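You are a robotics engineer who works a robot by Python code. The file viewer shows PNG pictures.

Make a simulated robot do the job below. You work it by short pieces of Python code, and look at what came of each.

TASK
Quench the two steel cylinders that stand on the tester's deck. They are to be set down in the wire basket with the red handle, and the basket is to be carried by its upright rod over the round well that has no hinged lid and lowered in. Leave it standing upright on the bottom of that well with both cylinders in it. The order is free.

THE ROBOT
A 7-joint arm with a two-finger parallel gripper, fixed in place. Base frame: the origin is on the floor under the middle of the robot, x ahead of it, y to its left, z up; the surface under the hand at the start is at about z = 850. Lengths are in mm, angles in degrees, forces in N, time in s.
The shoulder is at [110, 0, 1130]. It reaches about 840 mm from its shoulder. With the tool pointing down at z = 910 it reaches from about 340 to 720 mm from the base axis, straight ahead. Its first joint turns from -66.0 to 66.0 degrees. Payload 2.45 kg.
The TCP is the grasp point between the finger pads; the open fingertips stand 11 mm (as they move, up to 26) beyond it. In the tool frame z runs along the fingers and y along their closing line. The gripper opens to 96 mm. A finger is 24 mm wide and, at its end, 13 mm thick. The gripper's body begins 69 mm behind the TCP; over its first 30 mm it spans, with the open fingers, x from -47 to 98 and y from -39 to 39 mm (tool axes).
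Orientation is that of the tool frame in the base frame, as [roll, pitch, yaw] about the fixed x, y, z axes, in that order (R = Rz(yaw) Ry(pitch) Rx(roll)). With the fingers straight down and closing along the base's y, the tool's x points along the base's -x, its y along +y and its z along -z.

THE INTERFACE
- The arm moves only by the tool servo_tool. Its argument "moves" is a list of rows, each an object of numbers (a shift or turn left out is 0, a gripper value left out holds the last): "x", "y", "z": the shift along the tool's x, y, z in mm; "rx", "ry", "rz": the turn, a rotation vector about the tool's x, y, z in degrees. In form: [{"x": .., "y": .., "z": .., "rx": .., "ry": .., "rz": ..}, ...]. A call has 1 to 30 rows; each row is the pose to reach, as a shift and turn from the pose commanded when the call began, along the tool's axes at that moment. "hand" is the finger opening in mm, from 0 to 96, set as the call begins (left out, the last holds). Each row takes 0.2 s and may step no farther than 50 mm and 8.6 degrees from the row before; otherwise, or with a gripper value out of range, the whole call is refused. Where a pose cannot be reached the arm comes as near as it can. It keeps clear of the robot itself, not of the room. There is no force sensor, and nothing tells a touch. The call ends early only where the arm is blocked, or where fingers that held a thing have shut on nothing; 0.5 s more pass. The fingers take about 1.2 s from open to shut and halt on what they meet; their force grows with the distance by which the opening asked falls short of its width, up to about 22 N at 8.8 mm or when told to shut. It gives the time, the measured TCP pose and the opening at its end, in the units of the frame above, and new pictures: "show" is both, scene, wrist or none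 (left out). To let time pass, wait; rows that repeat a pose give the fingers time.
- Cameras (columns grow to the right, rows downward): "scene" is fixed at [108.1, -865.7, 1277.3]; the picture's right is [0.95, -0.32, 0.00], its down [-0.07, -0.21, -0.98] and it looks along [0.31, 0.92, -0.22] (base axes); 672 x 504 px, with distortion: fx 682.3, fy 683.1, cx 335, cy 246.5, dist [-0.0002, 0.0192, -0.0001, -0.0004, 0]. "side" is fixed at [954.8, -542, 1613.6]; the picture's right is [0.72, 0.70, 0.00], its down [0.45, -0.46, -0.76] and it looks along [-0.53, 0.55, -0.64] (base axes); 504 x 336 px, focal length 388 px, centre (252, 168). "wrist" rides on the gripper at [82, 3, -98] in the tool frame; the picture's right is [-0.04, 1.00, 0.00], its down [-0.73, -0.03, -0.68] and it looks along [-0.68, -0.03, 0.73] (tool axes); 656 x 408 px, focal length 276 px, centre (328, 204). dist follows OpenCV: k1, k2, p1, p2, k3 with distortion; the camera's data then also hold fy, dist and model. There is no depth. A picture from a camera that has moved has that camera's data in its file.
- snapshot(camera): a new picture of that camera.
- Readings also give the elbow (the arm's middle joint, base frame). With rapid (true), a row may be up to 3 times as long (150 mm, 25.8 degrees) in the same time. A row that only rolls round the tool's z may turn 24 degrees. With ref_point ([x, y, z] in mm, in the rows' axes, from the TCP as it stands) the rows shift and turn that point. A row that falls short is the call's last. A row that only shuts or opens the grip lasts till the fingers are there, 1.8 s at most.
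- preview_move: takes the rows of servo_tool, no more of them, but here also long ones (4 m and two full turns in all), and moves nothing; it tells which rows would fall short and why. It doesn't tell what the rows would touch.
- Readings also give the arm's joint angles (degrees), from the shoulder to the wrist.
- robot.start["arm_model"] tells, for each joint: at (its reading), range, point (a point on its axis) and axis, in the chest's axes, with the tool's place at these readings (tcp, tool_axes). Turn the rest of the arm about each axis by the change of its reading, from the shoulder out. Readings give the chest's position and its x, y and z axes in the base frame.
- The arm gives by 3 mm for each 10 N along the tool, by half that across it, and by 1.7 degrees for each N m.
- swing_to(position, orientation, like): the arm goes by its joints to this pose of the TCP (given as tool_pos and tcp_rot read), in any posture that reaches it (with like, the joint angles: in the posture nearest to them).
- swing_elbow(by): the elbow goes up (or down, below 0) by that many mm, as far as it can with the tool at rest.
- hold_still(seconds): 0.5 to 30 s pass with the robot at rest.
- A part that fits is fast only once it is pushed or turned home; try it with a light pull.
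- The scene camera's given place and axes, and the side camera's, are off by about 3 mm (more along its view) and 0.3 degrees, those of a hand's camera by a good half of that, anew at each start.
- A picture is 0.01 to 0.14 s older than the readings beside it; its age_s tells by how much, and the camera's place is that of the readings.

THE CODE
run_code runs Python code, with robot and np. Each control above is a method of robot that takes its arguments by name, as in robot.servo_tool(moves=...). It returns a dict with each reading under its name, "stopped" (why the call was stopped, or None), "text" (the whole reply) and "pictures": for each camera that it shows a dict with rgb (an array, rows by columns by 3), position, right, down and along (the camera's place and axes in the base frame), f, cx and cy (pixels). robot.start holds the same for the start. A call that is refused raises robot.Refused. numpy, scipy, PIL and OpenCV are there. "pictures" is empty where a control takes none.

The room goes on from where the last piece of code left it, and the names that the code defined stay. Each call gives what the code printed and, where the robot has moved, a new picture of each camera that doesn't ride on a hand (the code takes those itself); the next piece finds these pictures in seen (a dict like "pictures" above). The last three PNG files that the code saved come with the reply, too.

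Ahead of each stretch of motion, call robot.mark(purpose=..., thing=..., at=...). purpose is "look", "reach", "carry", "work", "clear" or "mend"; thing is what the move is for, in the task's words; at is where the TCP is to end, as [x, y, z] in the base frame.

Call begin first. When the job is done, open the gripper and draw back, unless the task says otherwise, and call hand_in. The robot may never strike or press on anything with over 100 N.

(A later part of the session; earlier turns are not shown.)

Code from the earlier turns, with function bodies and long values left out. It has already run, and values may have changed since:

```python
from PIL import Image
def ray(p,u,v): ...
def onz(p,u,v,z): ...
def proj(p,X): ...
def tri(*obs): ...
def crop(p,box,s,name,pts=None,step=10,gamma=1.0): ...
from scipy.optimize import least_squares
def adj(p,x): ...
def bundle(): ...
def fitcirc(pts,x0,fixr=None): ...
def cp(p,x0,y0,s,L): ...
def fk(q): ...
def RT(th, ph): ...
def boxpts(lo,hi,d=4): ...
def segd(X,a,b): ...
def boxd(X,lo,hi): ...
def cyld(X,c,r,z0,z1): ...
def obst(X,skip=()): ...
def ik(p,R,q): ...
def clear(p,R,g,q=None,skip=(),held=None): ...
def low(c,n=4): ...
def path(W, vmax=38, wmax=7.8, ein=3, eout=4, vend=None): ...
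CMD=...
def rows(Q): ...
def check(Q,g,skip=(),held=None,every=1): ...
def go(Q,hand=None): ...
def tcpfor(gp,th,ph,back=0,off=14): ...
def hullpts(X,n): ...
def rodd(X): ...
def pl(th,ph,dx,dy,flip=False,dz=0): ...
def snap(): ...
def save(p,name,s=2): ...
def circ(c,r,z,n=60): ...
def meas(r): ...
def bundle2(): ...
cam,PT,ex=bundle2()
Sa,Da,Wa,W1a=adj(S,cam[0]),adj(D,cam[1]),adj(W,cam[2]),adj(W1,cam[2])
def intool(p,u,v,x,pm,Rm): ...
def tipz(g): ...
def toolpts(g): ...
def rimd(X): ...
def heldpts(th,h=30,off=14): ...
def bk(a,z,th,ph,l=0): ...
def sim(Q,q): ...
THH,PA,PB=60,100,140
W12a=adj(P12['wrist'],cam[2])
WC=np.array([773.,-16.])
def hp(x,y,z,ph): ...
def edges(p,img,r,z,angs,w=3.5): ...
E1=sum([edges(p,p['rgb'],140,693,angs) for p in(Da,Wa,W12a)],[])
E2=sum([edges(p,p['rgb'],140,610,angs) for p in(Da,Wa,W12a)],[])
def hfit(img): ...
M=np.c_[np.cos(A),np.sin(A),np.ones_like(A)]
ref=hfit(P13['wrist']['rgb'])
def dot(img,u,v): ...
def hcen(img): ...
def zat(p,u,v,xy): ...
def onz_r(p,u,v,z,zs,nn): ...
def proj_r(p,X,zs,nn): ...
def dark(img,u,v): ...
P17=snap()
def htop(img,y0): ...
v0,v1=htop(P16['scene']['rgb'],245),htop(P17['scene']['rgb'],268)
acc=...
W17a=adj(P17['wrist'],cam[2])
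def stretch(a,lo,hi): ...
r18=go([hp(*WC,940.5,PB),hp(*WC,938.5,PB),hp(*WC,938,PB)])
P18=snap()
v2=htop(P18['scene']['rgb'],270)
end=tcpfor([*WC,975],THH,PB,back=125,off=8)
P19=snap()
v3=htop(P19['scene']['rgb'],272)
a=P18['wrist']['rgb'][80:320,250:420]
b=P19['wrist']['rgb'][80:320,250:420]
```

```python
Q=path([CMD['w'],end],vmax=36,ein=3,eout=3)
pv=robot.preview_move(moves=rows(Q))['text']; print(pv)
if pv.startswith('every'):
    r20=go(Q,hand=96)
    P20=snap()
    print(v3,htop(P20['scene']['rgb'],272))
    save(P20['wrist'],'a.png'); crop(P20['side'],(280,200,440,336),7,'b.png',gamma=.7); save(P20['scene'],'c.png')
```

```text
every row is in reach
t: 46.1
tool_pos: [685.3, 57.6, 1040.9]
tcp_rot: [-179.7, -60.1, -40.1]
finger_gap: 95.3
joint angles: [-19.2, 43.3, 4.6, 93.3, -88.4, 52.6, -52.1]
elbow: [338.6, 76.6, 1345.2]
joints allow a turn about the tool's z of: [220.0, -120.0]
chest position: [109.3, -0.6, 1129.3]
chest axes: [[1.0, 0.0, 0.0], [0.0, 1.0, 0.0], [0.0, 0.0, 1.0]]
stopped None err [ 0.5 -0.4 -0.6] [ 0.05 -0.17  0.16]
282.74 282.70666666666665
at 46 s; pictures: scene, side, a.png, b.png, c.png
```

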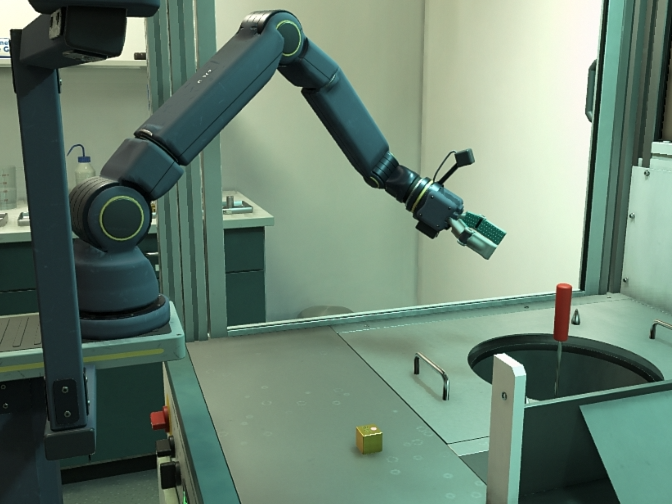

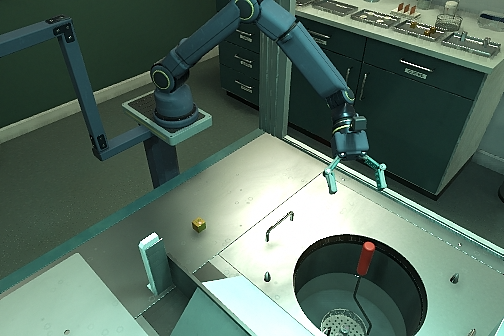

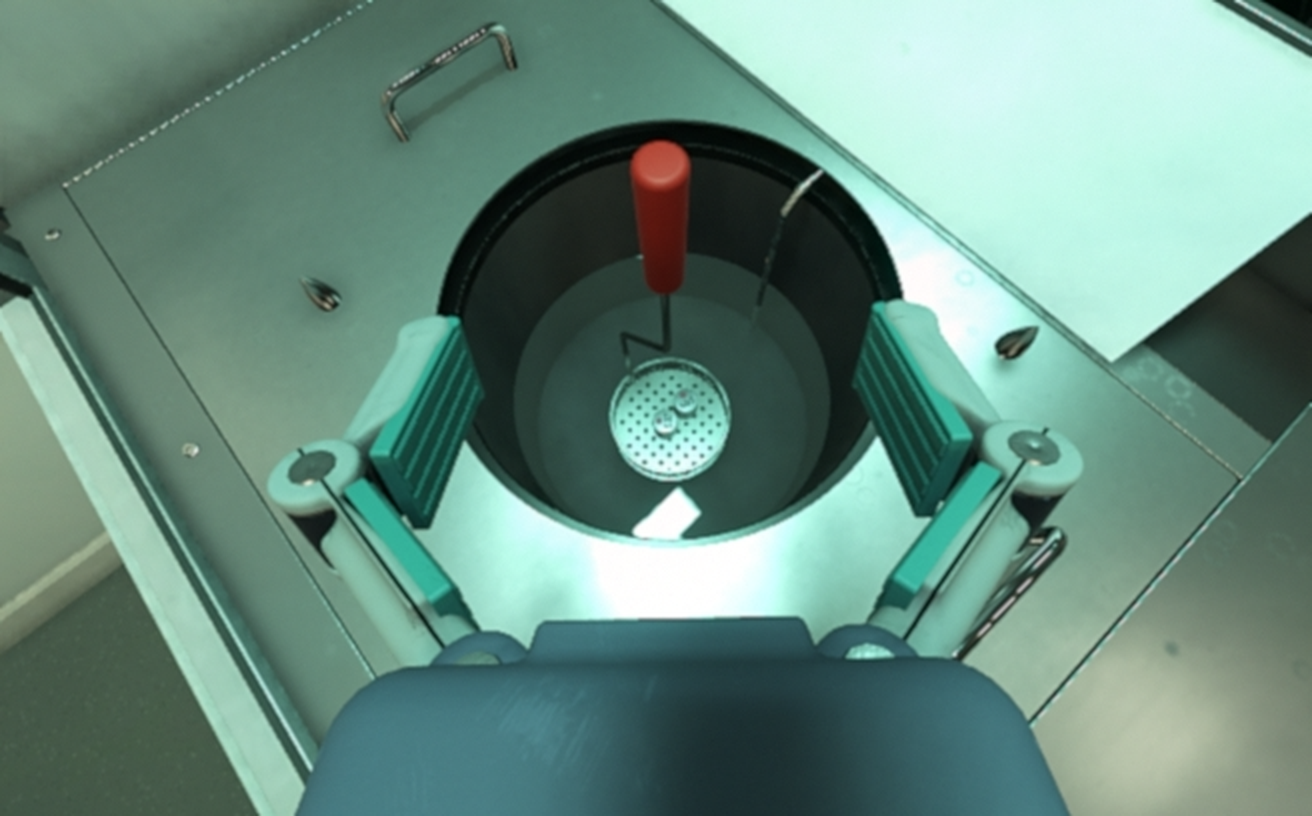

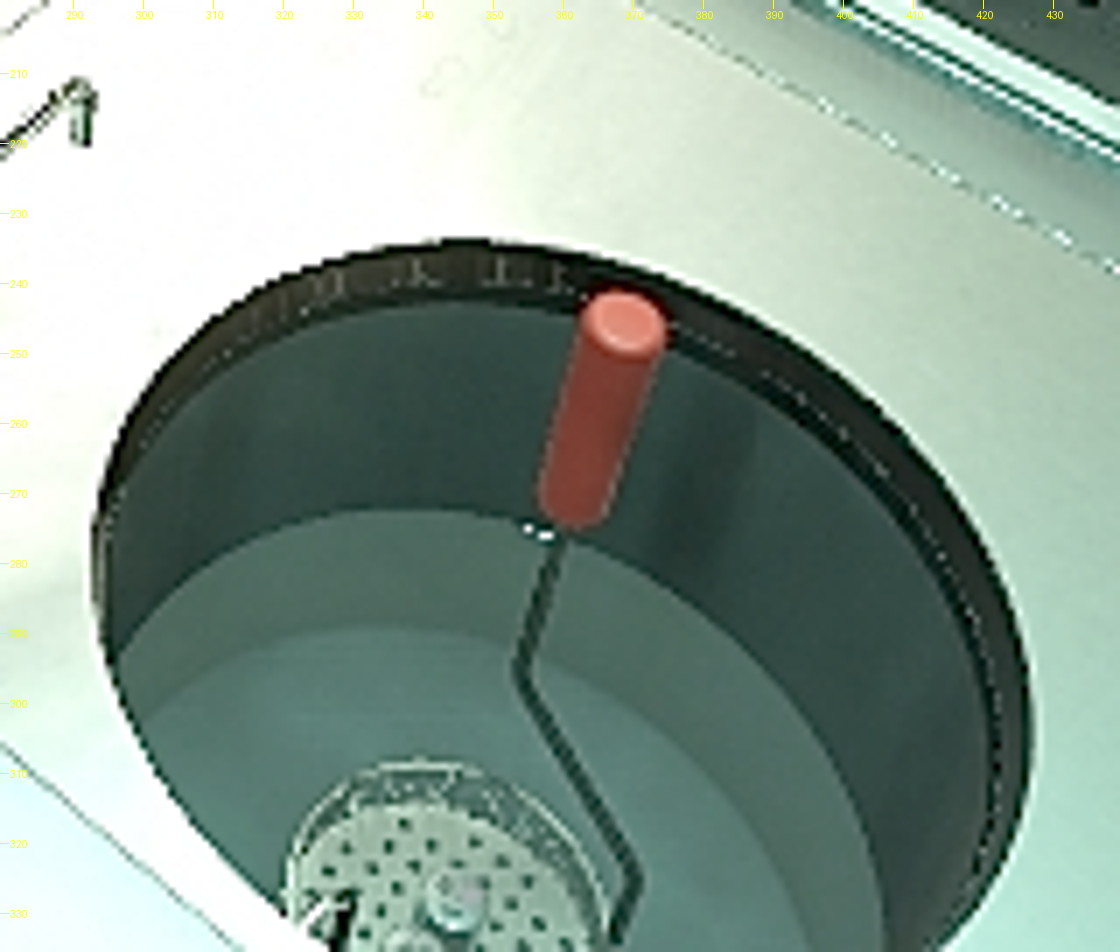

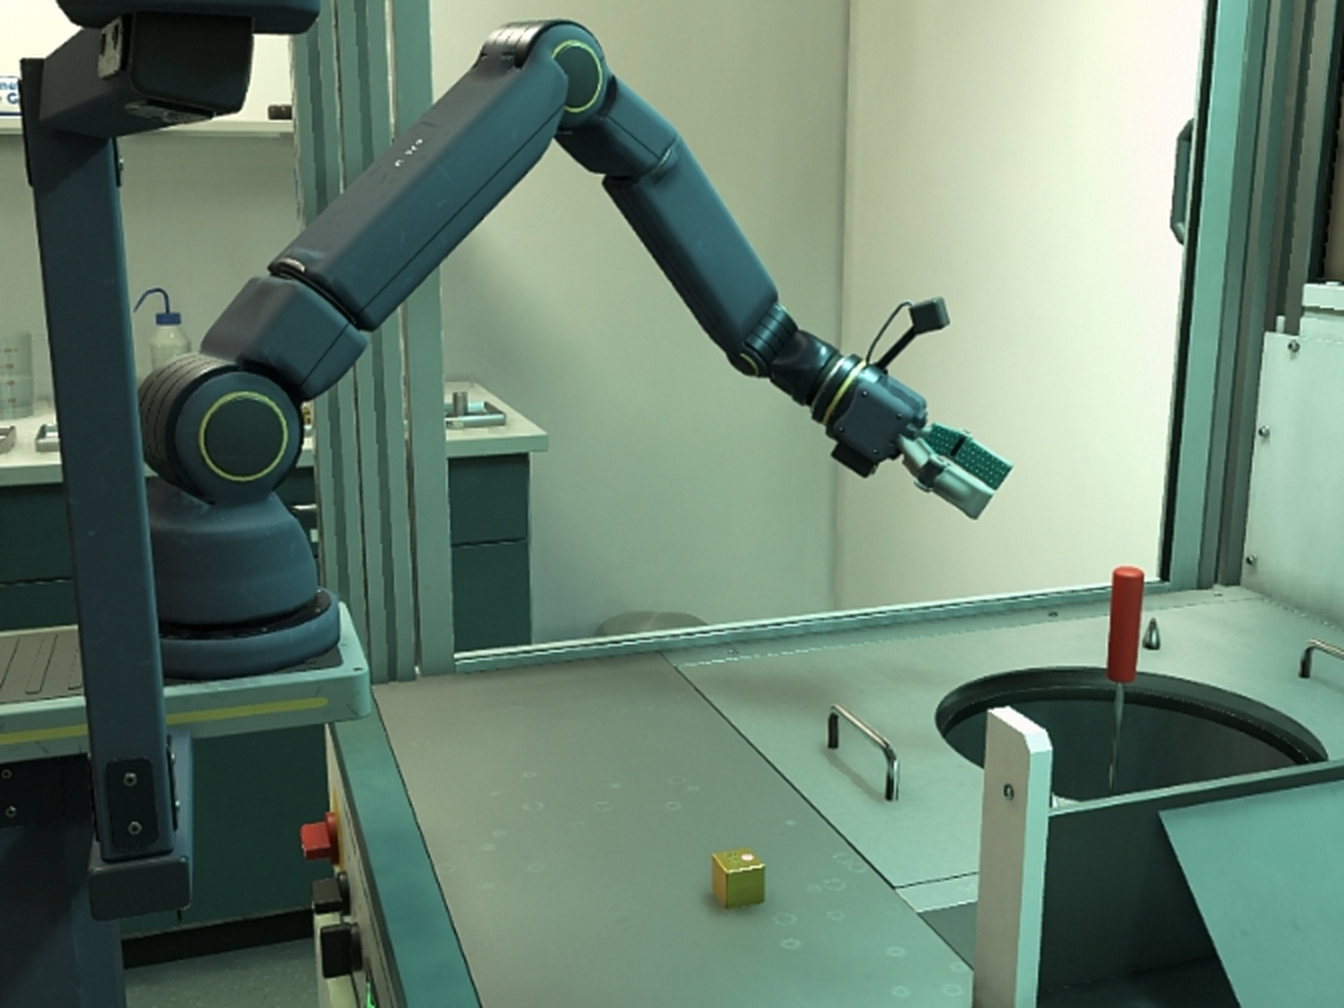

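Request:
hand_in()

```text
Handed in.
```

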